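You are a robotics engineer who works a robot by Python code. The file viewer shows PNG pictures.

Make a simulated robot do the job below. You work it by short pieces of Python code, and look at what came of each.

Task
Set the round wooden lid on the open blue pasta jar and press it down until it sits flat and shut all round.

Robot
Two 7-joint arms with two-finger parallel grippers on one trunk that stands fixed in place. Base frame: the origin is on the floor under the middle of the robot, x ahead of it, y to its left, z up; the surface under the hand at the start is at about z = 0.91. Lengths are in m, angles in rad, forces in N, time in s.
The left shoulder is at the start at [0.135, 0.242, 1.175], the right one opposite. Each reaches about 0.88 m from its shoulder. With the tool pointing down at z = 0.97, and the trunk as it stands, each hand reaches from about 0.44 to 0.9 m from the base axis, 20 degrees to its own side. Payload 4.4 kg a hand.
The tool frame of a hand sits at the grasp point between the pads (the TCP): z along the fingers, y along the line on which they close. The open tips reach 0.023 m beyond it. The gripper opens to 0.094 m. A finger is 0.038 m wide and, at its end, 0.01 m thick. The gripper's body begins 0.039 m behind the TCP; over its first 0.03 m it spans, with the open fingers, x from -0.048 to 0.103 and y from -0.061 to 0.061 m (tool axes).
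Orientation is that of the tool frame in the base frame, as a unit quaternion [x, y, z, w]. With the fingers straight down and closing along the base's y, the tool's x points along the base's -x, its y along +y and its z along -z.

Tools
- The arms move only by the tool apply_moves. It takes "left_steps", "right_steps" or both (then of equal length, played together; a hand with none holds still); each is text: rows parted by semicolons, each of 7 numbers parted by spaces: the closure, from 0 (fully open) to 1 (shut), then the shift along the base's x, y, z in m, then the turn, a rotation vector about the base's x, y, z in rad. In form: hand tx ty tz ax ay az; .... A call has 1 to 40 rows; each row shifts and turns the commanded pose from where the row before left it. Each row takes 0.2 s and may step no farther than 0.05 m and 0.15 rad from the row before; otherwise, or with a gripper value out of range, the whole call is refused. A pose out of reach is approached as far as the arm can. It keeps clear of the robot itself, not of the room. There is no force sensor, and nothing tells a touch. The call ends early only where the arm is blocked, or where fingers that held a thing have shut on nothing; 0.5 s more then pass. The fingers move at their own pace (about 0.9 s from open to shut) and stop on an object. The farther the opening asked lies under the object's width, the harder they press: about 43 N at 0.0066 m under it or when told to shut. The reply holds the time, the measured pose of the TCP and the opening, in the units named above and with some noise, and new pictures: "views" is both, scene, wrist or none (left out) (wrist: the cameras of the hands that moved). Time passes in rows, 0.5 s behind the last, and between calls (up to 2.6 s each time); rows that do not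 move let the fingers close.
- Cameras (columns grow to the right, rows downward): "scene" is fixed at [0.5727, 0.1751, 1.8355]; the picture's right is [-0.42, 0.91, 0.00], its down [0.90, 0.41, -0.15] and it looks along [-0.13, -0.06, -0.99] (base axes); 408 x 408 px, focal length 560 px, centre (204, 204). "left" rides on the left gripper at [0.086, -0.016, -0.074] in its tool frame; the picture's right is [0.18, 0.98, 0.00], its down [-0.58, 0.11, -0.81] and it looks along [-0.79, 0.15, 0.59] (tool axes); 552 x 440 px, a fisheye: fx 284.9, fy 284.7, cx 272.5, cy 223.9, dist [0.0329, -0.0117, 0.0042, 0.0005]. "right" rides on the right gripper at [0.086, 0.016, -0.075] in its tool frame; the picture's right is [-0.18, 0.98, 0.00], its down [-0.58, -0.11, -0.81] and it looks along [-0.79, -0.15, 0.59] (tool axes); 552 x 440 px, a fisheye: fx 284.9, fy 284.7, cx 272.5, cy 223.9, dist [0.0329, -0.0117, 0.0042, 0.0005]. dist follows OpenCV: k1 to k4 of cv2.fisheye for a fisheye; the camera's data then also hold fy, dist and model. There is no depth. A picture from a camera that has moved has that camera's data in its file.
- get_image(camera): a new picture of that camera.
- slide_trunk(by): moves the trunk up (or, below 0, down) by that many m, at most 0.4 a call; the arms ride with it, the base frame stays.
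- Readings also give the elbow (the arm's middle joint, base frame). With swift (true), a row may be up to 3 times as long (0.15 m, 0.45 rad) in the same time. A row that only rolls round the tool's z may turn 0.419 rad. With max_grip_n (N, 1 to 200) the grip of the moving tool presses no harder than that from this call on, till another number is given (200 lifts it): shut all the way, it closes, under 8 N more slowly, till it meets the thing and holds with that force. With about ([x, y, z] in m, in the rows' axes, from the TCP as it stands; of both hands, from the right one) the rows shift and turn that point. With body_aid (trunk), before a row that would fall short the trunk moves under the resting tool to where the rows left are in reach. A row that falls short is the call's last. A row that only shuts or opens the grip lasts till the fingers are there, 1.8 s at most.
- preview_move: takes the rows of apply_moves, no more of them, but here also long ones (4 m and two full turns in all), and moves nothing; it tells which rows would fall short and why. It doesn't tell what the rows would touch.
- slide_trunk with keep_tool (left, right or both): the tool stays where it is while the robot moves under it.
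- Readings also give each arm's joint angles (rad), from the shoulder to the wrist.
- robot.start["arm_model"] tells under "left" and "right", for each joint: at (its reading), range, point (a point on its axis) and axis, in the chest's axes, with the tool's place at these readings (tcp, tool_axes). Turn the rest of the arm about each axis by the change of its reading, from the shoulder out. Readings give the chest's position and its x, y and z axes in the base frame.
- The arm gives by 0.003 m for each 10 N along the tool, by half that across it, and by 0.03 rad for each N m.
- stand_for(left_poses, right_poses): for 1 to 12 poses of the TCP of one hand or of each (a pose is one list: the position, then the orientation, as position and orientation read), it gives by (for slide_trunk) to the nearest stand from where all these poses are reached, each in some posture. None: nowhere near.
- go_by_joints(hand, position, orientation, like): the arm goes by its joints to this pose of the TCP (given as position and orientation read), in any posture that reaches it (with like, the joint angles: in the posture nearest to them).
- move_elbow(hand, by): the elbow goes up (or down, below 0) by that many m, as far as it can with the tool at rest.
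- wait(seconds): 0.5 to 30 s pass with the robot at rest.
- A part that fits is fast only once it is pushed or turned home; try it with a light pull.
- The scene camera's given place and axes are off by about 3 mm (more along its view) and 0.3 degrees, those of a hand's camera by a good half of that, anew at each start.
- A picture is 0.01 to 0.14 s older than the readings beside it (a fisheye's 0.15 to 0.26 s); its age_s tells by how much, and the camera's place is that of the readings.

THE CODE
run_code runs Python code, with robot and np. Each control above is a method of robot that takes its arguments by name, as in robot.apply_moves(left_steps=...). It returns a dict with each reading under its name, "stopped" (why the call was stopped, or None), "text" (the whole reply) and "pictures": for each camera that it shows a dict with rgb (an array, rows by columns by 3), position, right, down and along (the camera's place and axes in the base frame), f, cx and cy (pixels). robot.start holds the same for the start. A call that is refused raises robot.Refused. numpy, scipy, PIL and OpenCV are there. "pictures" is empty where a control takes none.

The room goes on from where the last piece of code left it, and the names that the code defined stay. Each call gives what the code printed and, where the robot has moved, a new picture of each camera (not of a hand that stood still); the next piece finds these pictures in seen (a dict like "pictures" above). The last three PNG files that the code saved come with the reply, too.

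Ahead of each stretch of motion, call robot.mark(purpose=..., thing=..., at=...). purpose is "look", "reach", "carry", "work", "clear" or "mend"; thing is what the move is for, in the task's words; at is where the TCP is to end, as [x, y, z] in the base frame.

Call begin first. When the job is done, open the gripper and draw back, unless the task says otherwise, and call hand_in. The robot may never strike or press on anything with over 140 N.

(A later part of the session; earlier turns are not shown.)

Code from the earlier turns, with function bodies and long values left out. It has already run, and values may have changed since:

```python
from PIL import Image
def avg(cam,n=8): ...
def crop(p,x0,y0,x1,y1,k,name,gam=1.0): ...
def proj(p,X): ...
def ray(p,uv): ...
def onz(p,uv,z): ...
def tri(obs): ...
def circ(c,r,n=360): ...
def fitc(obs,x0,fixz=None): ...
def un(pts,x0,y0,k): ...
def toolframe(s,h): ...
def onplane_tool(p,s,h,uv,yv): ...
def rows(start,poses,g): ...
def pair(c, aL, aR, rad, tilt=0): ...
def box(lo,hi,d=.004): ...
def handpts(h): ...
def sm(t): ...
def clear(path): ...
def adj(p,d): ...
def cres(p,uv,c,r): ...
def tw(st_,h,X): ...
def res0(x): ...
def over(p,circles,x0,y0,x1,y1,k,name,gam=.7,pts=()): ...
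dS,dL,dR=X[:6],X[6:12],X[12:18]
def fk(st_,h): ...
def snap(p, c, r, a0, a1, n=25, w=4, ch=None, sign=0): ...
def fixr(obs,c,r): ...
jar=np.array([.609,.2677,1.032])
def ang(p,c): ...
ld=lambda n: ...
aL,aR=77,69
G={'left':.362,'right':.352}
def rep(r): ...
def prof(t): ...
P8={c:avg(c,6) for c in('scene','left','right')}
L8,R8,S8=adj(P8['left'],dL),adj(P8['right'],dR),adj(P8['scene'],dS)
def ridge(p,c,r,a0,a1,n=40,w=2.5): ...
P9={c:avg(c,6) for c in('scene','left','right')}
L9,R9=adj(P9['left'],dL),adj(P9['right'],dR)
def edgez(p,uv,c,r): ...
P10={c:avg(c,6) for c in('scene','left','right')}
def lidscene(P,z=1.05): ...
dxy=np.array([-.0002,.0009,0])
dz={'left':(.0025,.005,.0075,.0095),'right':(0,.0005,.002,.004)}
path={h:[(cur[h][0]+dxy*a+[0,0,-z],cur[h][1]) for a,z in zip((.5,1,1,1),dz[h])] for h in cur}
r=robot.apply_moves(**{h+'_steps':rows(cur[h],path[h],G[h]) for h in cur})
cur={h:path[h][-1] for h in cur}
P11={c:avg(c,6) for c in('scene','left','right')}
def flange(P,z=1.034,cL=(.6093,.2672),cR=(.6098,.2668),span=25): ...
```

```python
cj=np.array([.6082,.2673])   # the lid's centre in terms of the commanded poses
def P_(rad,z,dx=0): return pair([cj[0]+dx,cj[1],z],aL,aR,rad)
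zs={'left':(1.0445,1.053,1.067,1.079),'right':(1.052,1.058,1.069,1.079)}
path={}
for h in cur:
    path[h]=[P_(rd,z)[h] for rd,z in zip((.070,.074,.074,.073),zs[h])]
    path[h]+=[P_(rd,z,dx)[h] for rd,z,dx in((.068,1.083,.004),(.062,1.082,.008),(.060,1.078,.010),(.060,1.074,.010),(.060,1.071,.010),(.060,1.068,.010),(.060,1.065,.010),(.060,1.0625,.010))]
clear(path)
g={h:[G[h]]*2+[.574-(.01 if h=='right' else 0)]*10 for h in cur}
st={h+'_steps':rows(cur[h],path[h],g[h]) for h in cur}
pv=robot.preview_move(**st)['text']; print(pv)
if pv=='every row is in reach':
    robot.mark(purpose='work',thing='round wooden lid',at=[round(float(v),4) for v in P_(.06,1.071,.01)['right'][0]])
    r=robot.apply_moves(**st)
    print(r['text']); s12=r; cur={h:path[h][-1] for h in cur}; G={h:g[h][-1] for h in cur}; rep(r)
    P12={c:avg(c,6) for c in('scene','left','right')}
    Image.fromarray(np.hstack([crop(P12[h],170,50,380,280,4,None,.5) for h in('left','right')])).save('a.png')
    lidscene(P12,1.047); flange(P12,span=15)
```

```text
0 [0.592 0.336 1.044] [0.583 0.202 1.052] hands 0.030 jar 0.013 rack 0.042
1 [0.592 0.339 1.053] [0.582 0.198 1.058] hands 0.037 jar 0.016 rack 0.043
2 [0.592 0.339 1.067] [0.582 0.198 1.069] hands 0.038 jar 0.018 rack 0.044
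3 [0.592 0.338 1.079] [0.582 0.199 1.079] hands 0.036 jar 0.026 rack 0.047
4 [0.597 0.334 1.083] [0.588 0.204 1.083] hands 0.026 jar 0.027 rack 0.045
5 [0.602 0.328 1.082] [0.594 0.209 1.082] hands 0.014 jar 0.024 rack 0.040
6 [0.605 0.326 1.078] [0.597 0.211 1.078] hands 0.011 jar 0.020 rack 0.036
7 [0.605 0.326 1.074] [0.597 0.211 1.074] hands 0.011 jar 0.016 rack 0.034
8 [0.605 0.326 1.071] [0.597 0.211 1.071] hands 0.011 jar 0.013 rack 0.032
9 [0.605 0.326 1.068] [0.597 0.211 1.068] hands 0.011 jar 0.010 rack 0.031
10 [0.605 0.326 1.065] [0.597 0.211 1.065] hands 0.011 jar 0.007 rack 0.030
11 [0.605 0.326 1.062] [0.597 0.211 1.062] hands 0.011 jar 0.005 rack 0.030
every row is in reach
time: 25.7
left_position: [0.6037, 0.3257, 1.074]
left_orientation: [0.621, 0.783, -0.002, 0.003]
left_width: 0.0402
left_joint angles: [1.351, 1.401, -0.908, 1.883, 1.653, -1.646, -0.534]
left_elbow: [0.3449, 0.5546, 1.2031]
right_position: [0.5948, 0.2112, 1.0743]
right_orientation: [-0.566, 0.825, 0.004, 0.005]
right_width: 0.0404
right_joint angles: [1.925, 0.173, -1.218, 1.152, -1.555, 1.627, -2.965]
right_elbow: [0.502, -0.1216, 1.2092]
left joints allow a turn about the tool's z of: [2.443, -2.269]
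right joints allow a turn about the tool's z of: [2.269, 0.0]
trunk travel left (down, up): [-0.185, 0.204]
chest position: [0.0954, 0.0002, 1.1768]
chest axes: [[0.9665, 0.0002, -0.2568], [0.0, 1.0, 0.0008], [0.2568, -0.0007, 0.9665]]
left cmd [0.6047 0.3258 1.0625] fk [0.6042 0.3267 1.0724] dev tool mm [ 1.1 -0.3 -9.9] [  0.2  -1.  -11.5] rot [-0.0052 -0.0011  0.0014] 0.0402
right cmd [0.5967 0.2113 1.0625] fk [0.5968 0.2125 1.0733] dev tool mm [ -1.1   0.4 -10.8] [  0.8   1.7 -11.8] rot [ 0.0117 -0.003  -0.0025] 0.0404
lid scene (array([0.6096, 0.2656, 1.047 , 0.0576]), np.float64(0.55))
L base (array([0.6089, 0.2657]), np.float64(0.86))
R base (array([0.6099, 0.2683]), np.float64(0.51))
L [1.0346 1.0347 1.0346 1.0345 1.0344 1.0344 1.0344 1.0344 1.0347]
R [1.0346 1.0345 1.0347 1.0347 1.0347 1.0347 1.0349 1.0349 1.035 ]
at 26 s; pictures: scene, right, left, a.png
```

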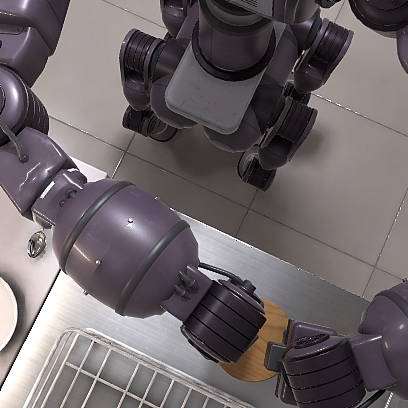

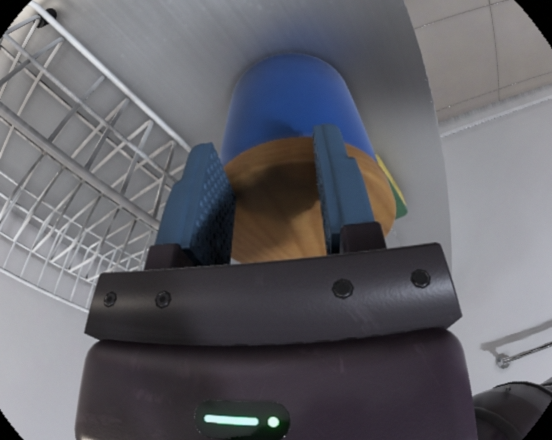

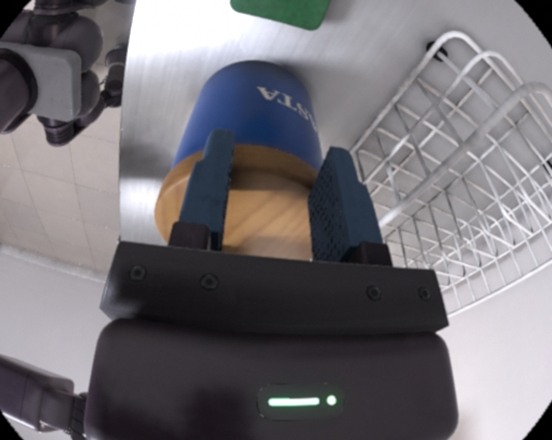

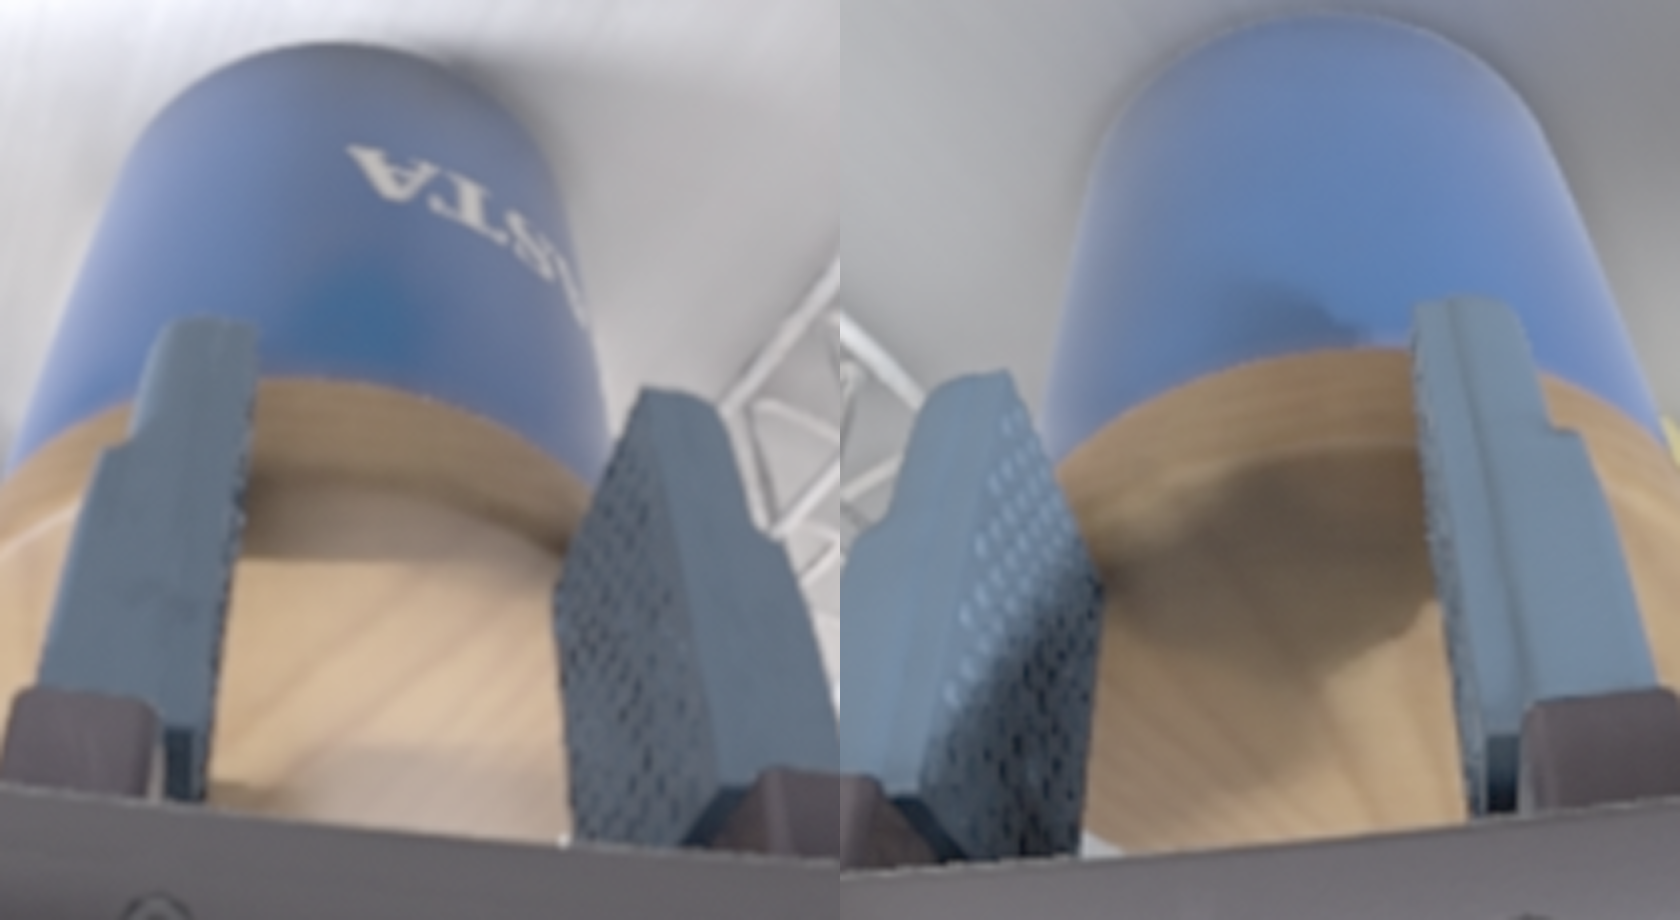

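```python
path={h:[P_(rd,z,dx)[h] for rd,z,dx in((.060,1.071,.010),(.060,1.079,.010),(.067,1.081,.005),(.074,1.078,0),(.074,1.068,0),(.074,1.059,0),(.072,1.055,0),(.068,1.055,0),(.0643,1.055,0),(.0643,1.057,0),(.0643,1.059,0),(.0643,1.061,0))] for h in cur}
G={'left':.362,'right':.352}
g={h:[.574-(.01 if h=='right' else 0)]*2+[G[h]]*10 for h in cur}
st={h+'_steps':rows(cur[h],path[h],g[h]) for h in cur}
pv=robot.preview_move(**st)['text']; print(pv)
if pv=='every row is in reach':
    robot.mark(purpose='work',thing='round wooden lid',at=[round(float(v),4) for v in path['right'][-1][0]])
    r=robot.apply_moves(**st)
    print(r['stopped'],r['time']); s13=r; cur={h:path[h][-1] for h in cur}; rep(r)
    P13={c:avg(c,6) for c in('scene','left','right')}
    Image.fromarray(np.vstack([np.hstack([crop(P[h],170,60,380,260,4,None,.5) for h in('left','right')]) for P in(P11,P13)])).save('a.png')
    lidscene(P13,1.052); flange(P13,1.039)
    for P in(P8,P11,P12,P13):
        p=adj(P['left'],dL); a=p['rgb'][80:150,245:285]; m=(a[...,0]>0.8*a[...,2])&(a[...,0]>110)
        m[:max(0,int(proj(p,[.597,.32,.93])[0,1])-80)]=False
        ys,xs=np.nonzero(m); k=xs<=xs.min()+3; uv=[xs[k].mean()+245,ys[k].mean()+80]
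        print('letter A',np.round(uv,1),edgez(p,[uv],np.array([.6093,.2667]),.056).round(4))
```

```text
every row is in reach
None 28.4
left cmd [0.5937 0.33   1.061 ] fk [0.5933 0.3337 1.0602] dev tool mm [3.8 0.4 0.8] [3.2 0.7 1.2] rot [ 0.005  -0.0027  0.0123] 0.0607
right cmd [0.5852 0.2073 1.061 ] fk [0.5861 0.2066 1.0597] dev tool mm [ 0.3 -1.2  1.3] [2.  0.3 0.6] rot [-0.0072  0.0032 -0.011 ] 0.0617
lid scene (array([0.6107, 0.2669, 1.052 , 0.0574]), np.float64(0.07))
L base (array([0.611 , 0.2661]), np.float64(0.8))
R base (array([0.6113, 0.2681]), np.float64(0.46))
L [1.0375 1.038  1.0382 1.0384 1.0386 1.0386 1.0389 1.0389 1.0373]
R [1.0371 1.0373 1.0374 1.0374 1.0374 1.0375 1.0375 1.0375 1.0376]
letter A [268.8  99.5] [[103.01     0.9677]]
letter A [270.9 126.1] [[101.877    0.9703]]
letter A [261.9  89.9] [[103.5017   0.9695]]
letter A [273.2 114.7] [[101.4402   0.9698]]
at 28 s; pictures: scene, right, left, a.png
```

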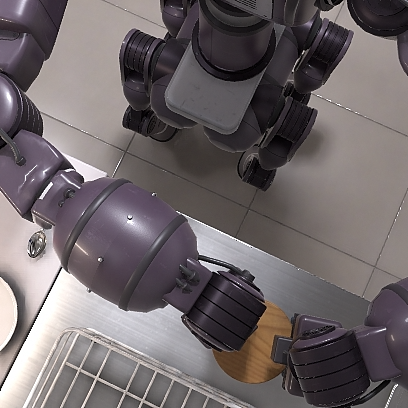

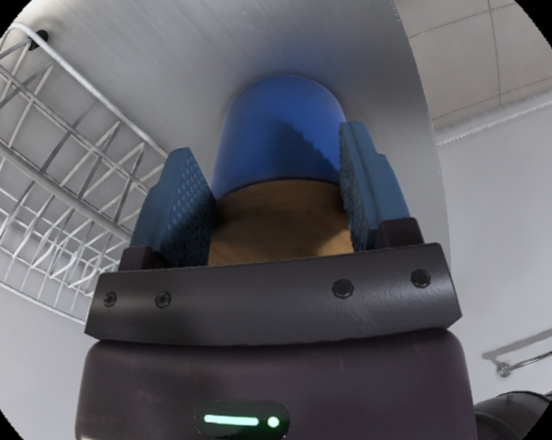

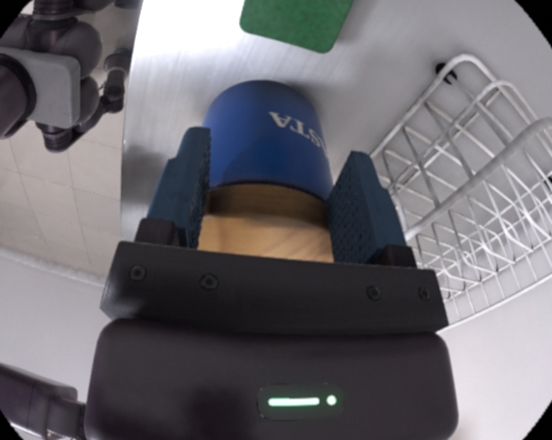

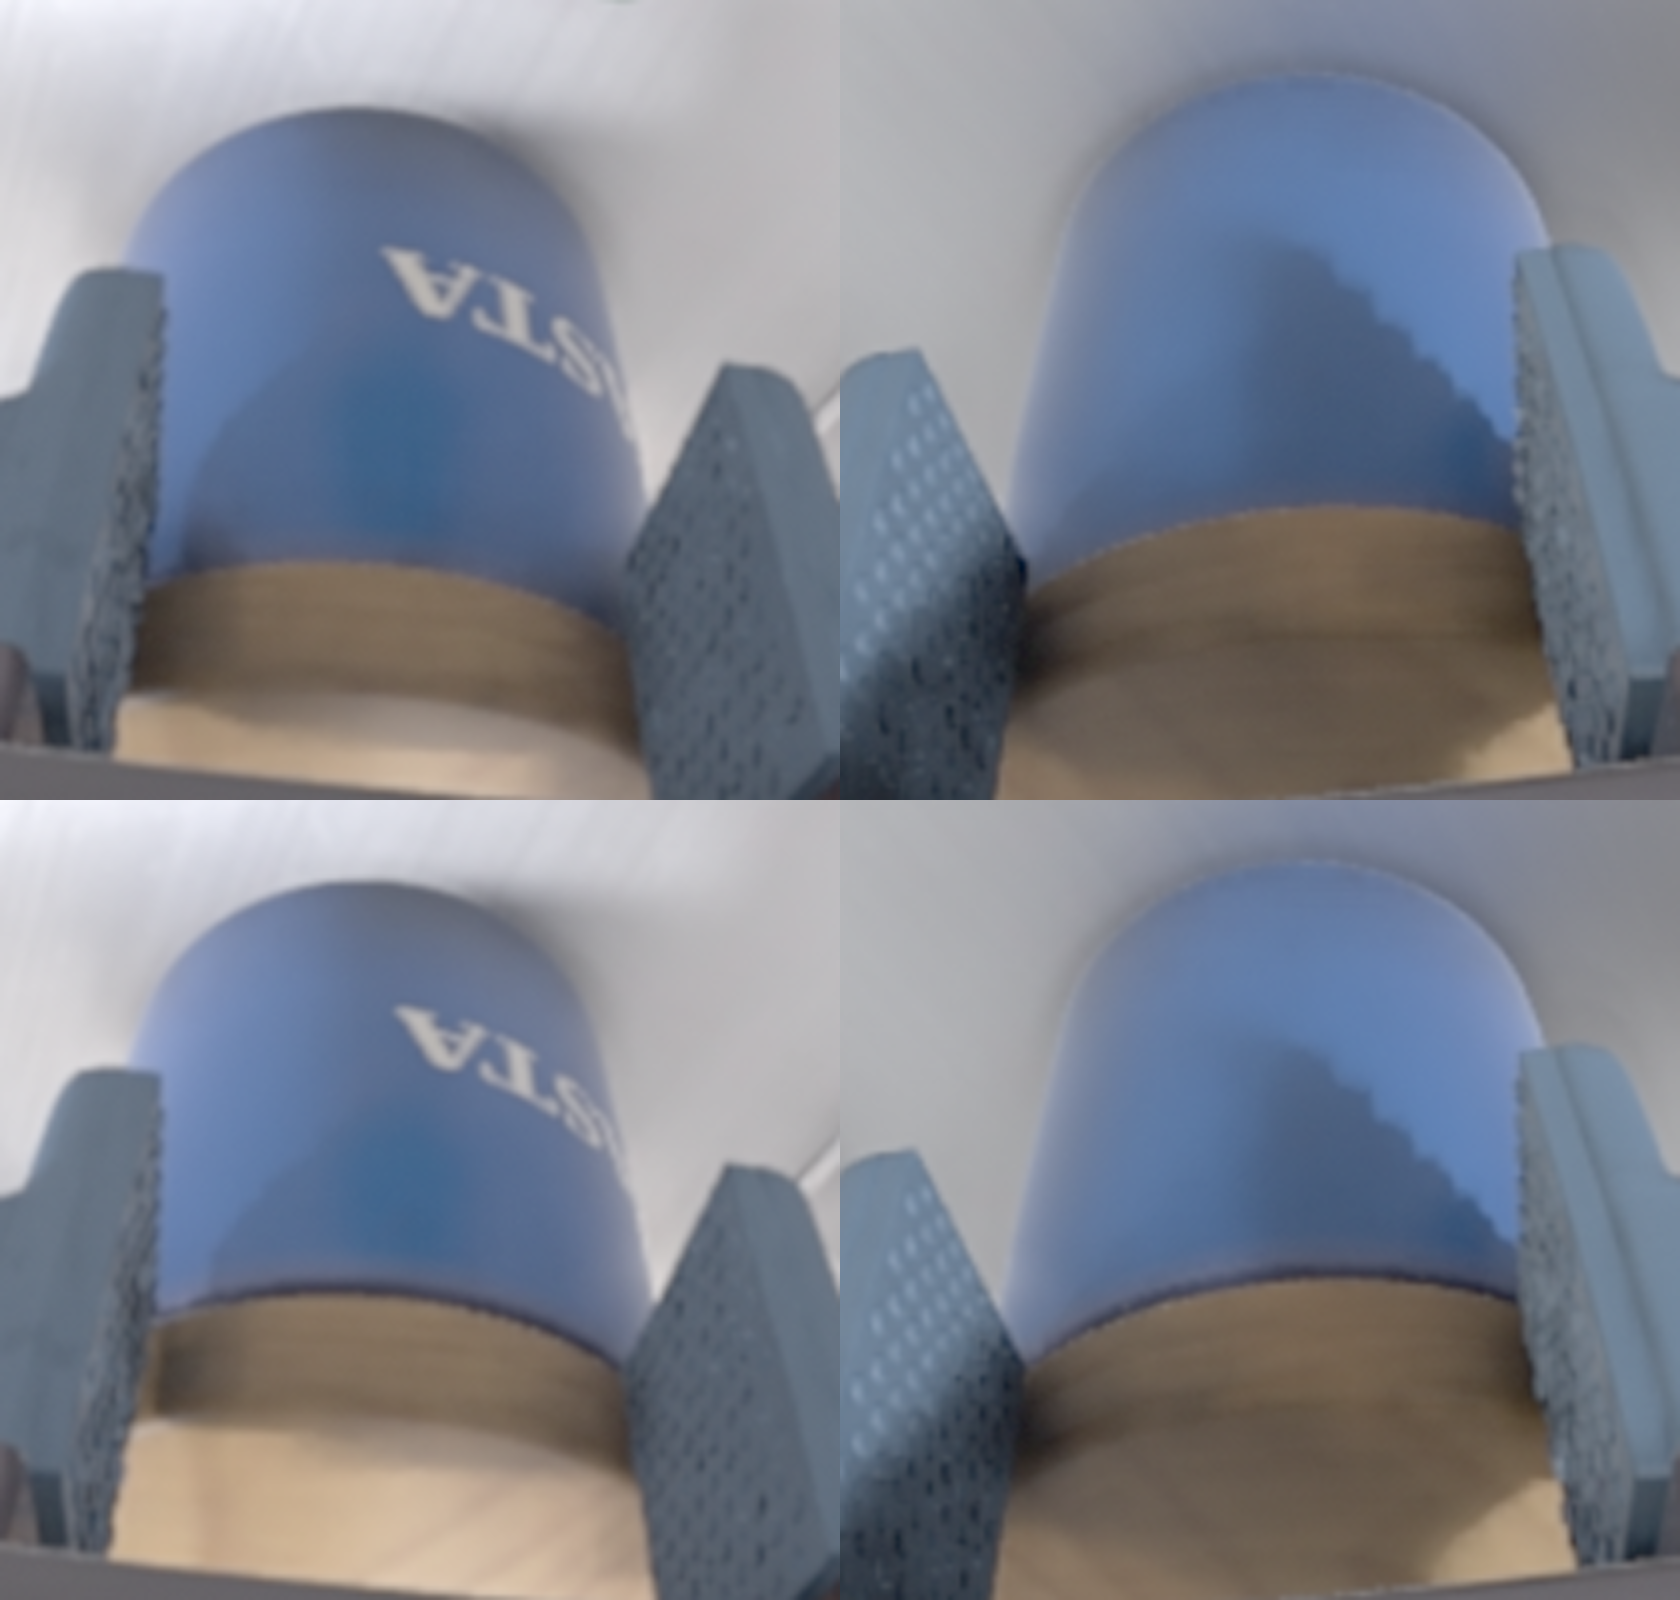

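```python
path={h:[(cur[h][0]+[0,0,z],cur[h][1]) for z in(.004,.010,.017,.022)] for h in cur}
robot.mark(purpose='mend',thing='round wooden lid',at=[round(float(v),4) for v in path['right'][-1][0]])
r=robot.apply_moves(**{h+'_steps':rows(cur[h],path[h],G[h]) for h in cur})
print(r['stopped'],r['time']); s14=r; cur={h:path[h][-1] for h in cur}; rep(r)
P14={c:avg(c,8) for c in('scene','left','right')}
Image.fromarray(np.vstack([np.hstack([crop(P[h],170,60,380,260,4,None,.5) for h in('left','right')]) for P in(P8,P14)])).save('a.png')
lidscene(P14,1.0745); lidscene(P8,1.073)
def rel(P,zp):
    for n,p in(('L',adj(P['left'],dL)),('R',adj(P['right'],dR))):
        a=ang(p,jar); a0,a1=(-45,25) if n=='L' else (-25,45)
        ej=snap(p,jar,.0505,a+a0,a+a1,35,4,ch=[1,1,1]); ep=snap(p,[.610,.267,zp],.05,a-25,a+25,30,4,ch=[-1,0,1])
        cj_,cp=fixr([(p,ej)],jar,.0505),fixr([(p,ep)],[.610,.267,zp],.05)
        print(n,'rim',cj_,'plug',cp,'diff',(cp[0]-cj_[0]).round(4))
rel(P14,1.0495); rel(P8,1.048)
```

```text
None 29.6
left cmd [0.5937 0.33   1.083 ] fk [0.5946 0.3328 1.0826] dev tool mm [2.6 1.5 0.4] [ 2.6  1.4 -0.4] rot [ 0.0046 -0.0028  0.0092] 0.0603
right cmd [0.5852 0.2073 1.083 ] fk [0.5863 0.2062 1.0822] dev tool mm [ 0.6 -1.4  0.8] [ 0.6 -1.   0.1] rot [-0.008   0.0023 -0.0139] 0.0613
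lid scene (array([0.6112, 0.2664, 1.0745, 0.0574]), np.float64(0.06))
L base (array([0.6102, 0.2664]), np.float64(1.01))
R base (array([0.6108, 0.2673]), np.float64(0.48))
lid scene (array([0.6117, 0.2665, 1.073 , 0.0574]), np.float64(0.05))
L base (array([0.609 , 0.2668]), np.float64(0.92))
R base (array([0.6097, 0.2667]), np.float64(0.51))
L rim (array([0.6109, 0.2671]), np.float64(0.17)) plug (array([0.6104, 0.267 ]), np.float64(0.11)) diff [-0.0005 -0.0001]
R rim (array([0.6106, 0.267 ]), np.float64(1.38)) plug (array([0.6101, 0.2659]), np.float64(0.23)) diff [-0.0005 -0.0011]
L rim (array([0.6091, 0.2675]), np.float64(0.15)) plug (array([0.6109, 0.2673]), np.float64(0.1)) diff [ 0.0018 -0.0002]
R rim (array([0.6096, 0.2667]), np.float64(1.31)) plug (array([0.6117, 0.2658]), np.float64(0.78)) diff [ 0.0021 -0.0009]
at 30 s; pictures: scene, right, left, a.png
```

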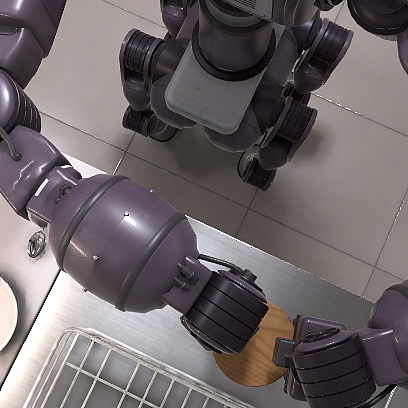

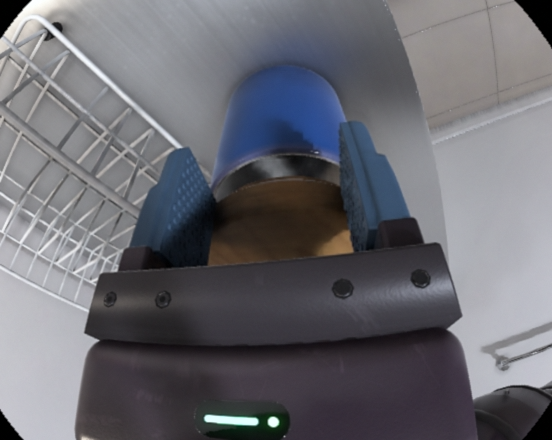

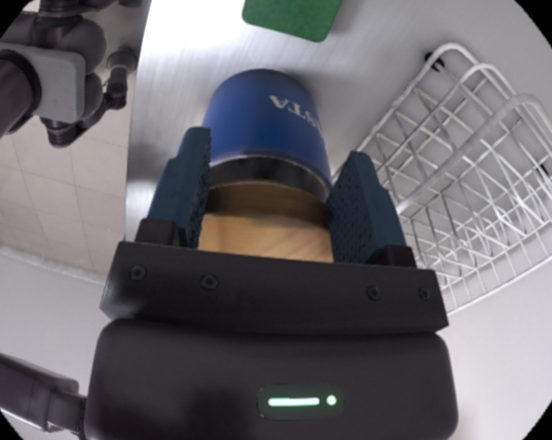

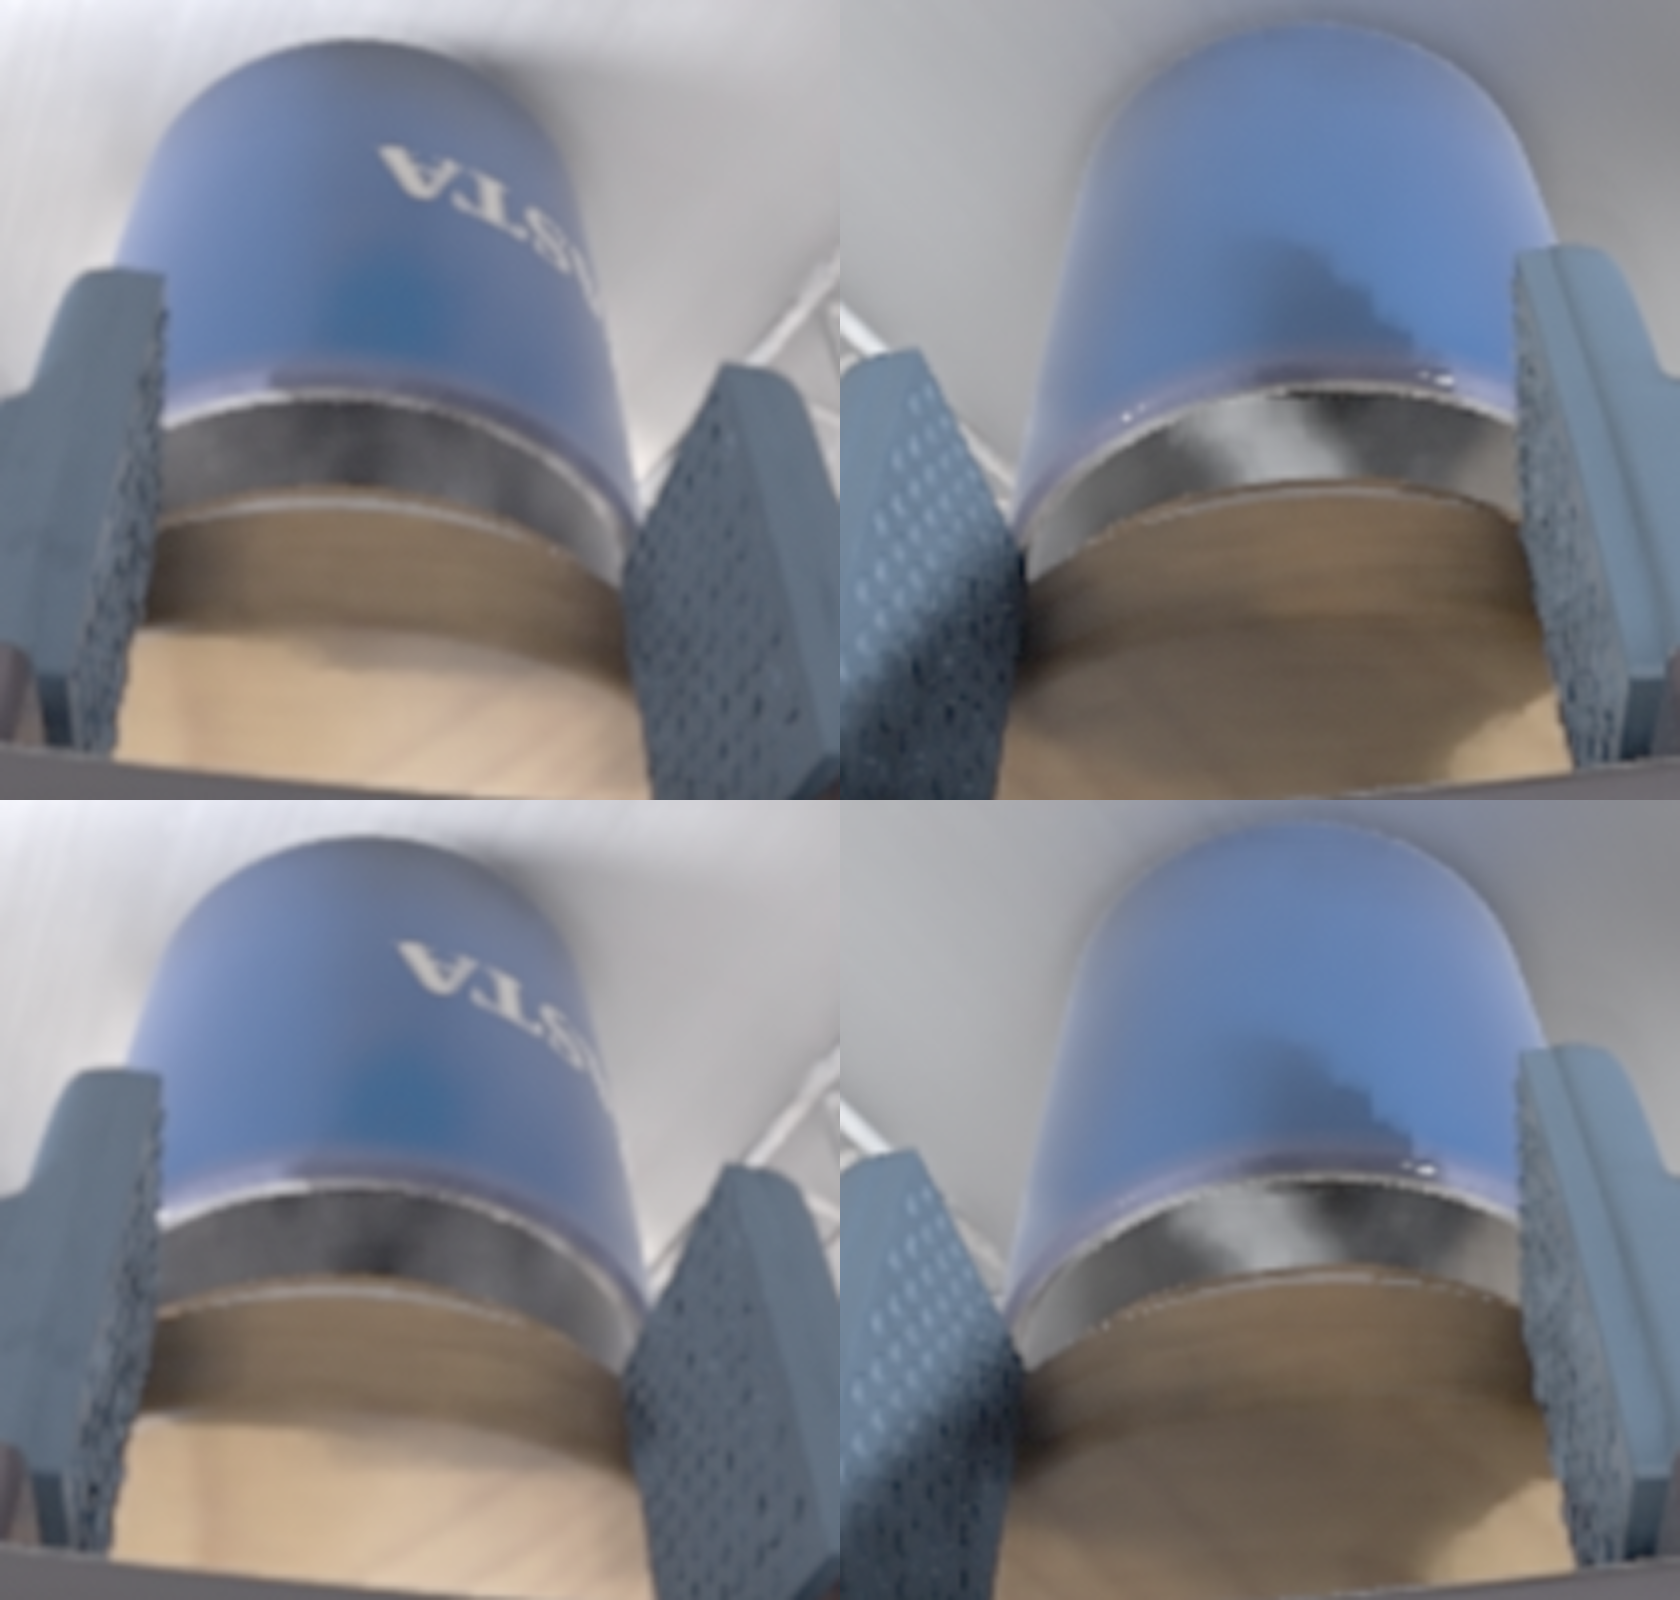

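```python
z0=cur['left'][0][2]
path={h:[(cur[h][0]+[.0001,0,z-z0],cur[h][1]) for z in(1.079,1.073,1.069,1.0665,1.064,1.0615,1.059)] for h in cur}
robot.mark(purpose='carry',thing='round wooden lid',at=[round(float(v),4) for v in path['right'][-1][0]])
r=robot.apply_moves(**{h+'_steps':rows(cur[h],path[h],G[h]) for h in cur})
print(r['stopped'],r['time']); s15=r; cur={h:path[h][-1] for h in cur}; rep(r)
P15={c:avg(c,8) for c in('scene','left','right')}
def strip(Ps,name='a.png'):
    Image.fromarray(np.vstack([np.hstack([crop(P[h],200,160,350,225,6,None,.5) for h in('left','right')]) for P in Ps])).save(name)
strip((P11,P13,P15))
lidscene(P15,1.051); flange(P15,1.037)
```

```text
None 31.5
left cmd [0.5938 0.33   1.059 ] fk [0.5943 0.3325 1.059 ] dev tool mm [2.4 1.1 0. ] [ 2.3 -0.1 -0.1] rot [ 0.0055 -0.0035  0.0082] 0.061
right cmd [0.5853 0.2073 1.059 ] fk [0.587  0.2059 1.0609] dev tool mm [ 0.7 -2.2 -1.9] [ 1.6 -1.6 -2. ] rot [-0.0081 -0.0036 -0.0141] 0.0619
lid scene (array([0.6114, 0.2672, 1.051 , 0.0576]), np.float64(0.11))
L base (array([0.6111, 0.267 ]), np.float64(0.91))
R base (array([0.6111, 0.269 ]), np.float64(0.46))
L [1.0377 1.0379 1.038  1.0382 1.0385 1.0388 1.039  1.0394 1.0395]
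R [1.0393 1.0393 1.0391 1.0393 1.0394 1.0397 1.0399 1.0404 1.0409]
at 31 s; pictures: scene, right, left, a.png
```

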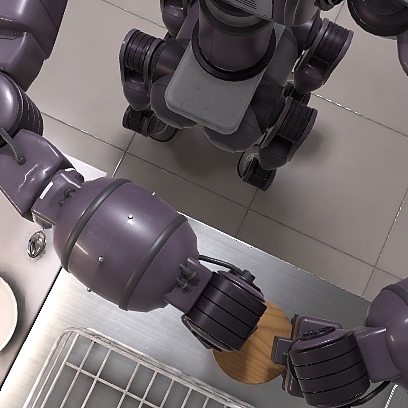

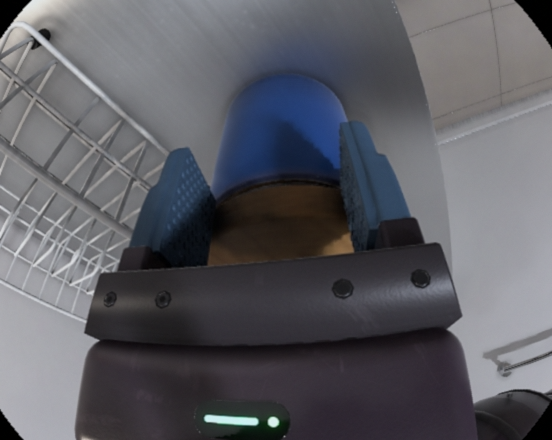

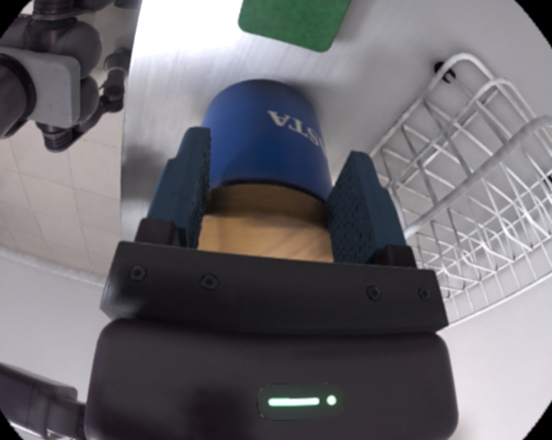

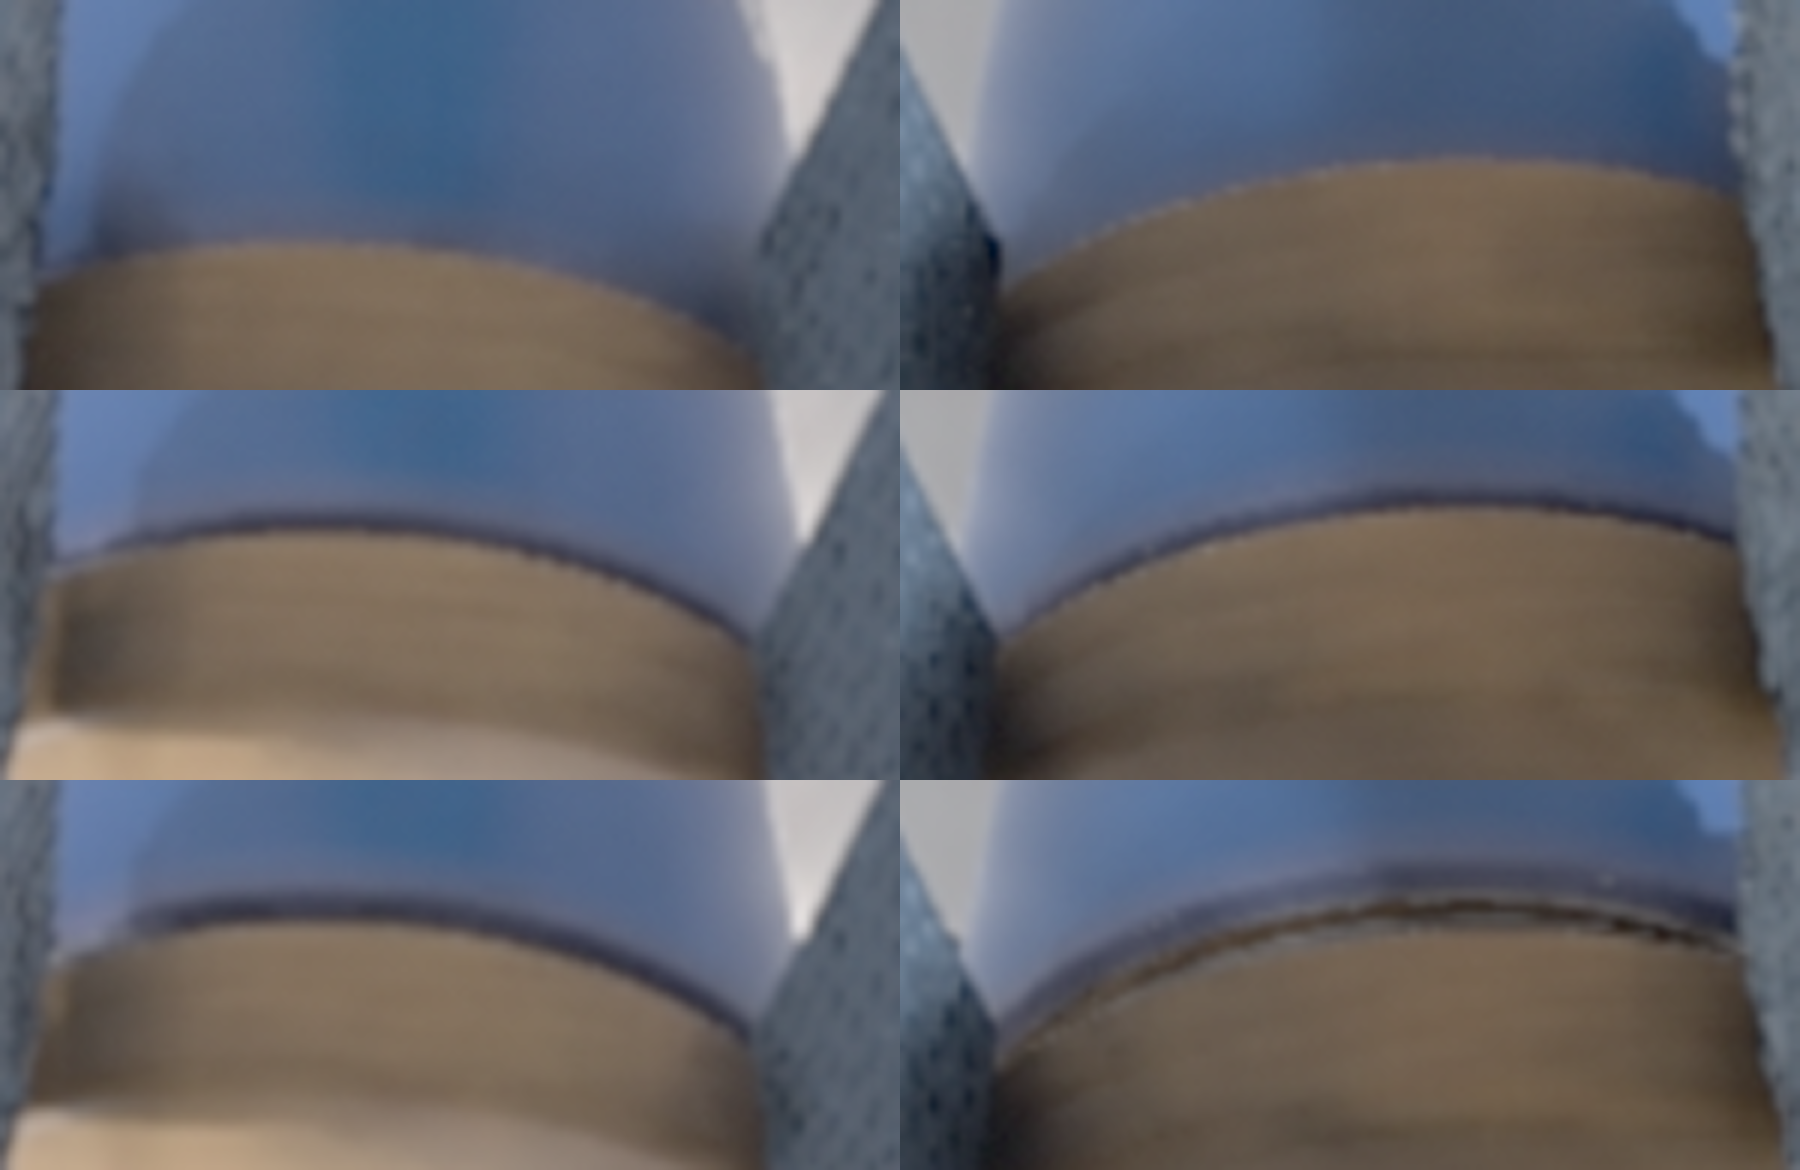

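```python
seq=((.0007,0),(.0014,0),(.0014,.0015),(.0007,.003))
path={h:[(cur[h][0]+[0,y,-z*(h=='right')],cur[h][1]) for y,z in seq] for h in cur}
robot.mark(purpose='work',thing='round wooden lid',at=[round(float(v),4) for v in path['right'][-1][0]])
r=robot.apply_moves(**{h+'_steps':rows(cur[h],path[h],G[h]) for h in cur})
print(r['stopped'],r['time']); s16=r; cur={h:path[h][-1] for h in cur}; rep(r)
P16={c:avg(c,8) for c in('scene','left','right')}
strip((P13,P15,P16))
lidscene(P16,1.051); flange(P16,1.037)
```

```text
None 32.5
left cmd [0.5938 0.3307 1.059 ] fk [0.5942 0.3332 1.0595] dev tool mm [ 2.4  1.  -0.5] [ 1.7 -0.6 -0.3] rot [ 0.005  -0.0041  0.0113] 0.0611
right cmd [0.5853 0.208  1.056 ] fk [0.5861 0.2064 1.0581] dev tool mm [ 1.1 -1.3 -2.1] [ 1.7 -1.2 -1.3] rot [-0.0055 -0.0007 -0.0114] 0.062
lid scene (array([0.6112, 0.2673, 1.051 , 0.0576]), np.float64(0.11))
L base (array([0.6113, 0.2669]), np.float64(0.86))
R base (array([0.6105, 0.2686]), np.float64(0.47))
L [1.0377 1.038  1.0381 1.0383 1.0386 1.0388 1.0391 1.0394 1.0367]
R [1.0389 1.0389 1.0387 1.0387 1.0389 1.0391 1.0392 1.0401 1.0407]
at 33 s; pictures: scene, right, a.png
```

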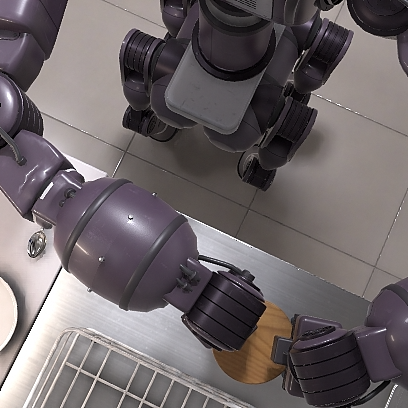

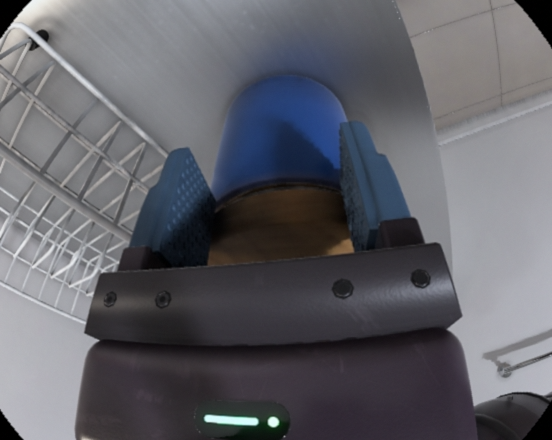

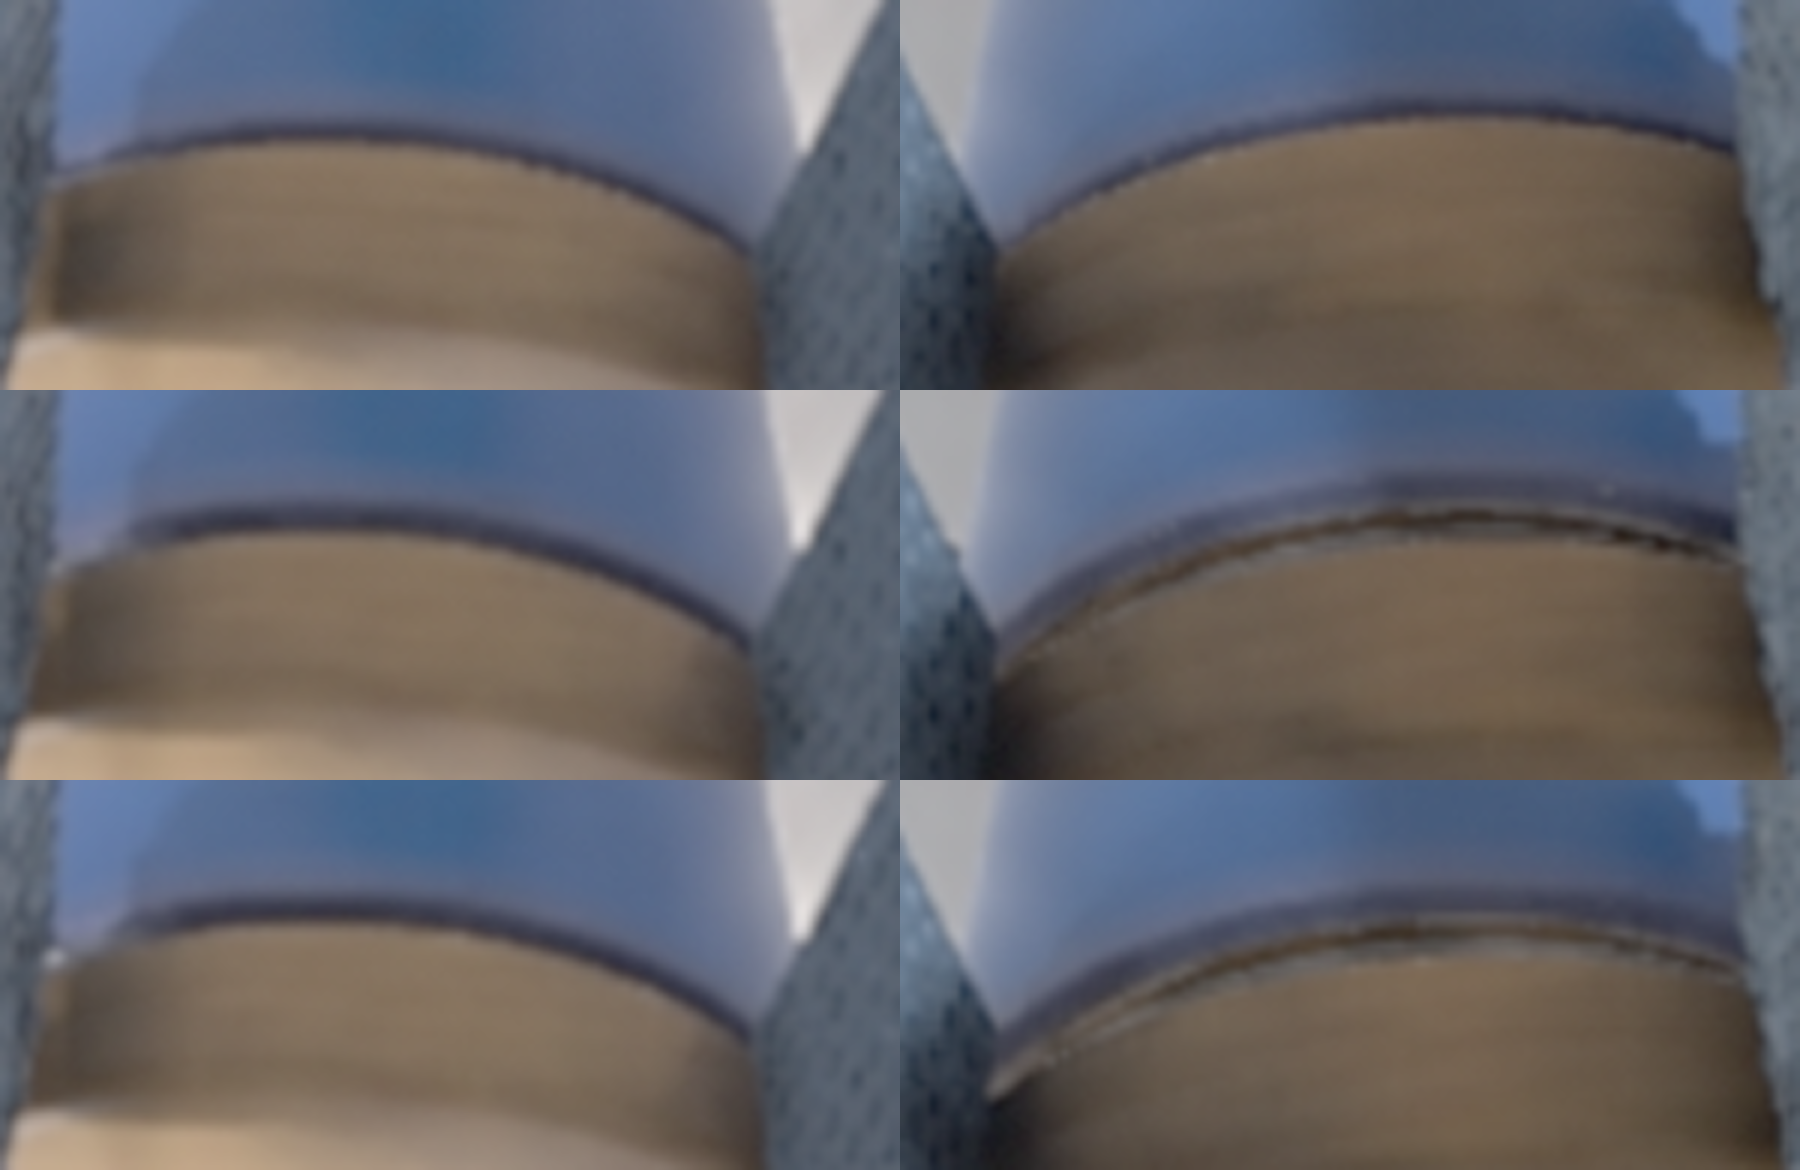

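```python
path={h:[(cur[h][0]+[-.15*y,y,0],cur[h][1]) for y in(.0008,.0016,.0023)] for h in cur}
robot.mark(purpose='work',thing='round wooden lid',at=[round(float(v),4) for v in path['right'][-1][0]])
r=robot.apply_moves(**{h+'_steps':rows(cur[h],path[h],G[h]) for h in cur})
print(r['stopped'],r['time']); s17=r; cur={h:path[h][-1] for h in cur}; rep(r)
P17={c:avg(c,8) for c in('scene','left','right')}
strip((P13,P16,P17))
lidscene(P17,1.051); flange(P17,1.037)
```

```text
None 33.5
left cmd [0.5935 0.333  1.059 ] fk [0.5944 0.3339 1.0586] dev tool mm [0.7 1.1 0.4] [1.8 0.5 0.7] rot [ 0.0031 -0.0049  0.0098] 0.061
right cmd [0.5849 0.2103 1.056 ] fk [0.5859 0.2077 1.056 ] dev tool mm [ 2.  -1.8  0. ] [ 2.7 -1.9 -0.3] rot [-0.0078  0.0031 -0.0087] 0.0619
lid scene (array([0.6109, 0.2687, 1.051 , 0.0575]), np.float64(0.14))
L base (array([0.611 , 0.2673]), np.float64(0.93))
R base (array([0.6114, 0.2691]), np.float64(0.55))
L [1.0337 1.0342 1.0345 1.0347 1.0349 1.0353 1.0355 1.036  1.0357]
R [1.0411 1.0409 1.0405 1.0362 1.0369 1.0406 1.0371 1.0369 1.0376]
at 33 s; pictures: scene, a.png
```

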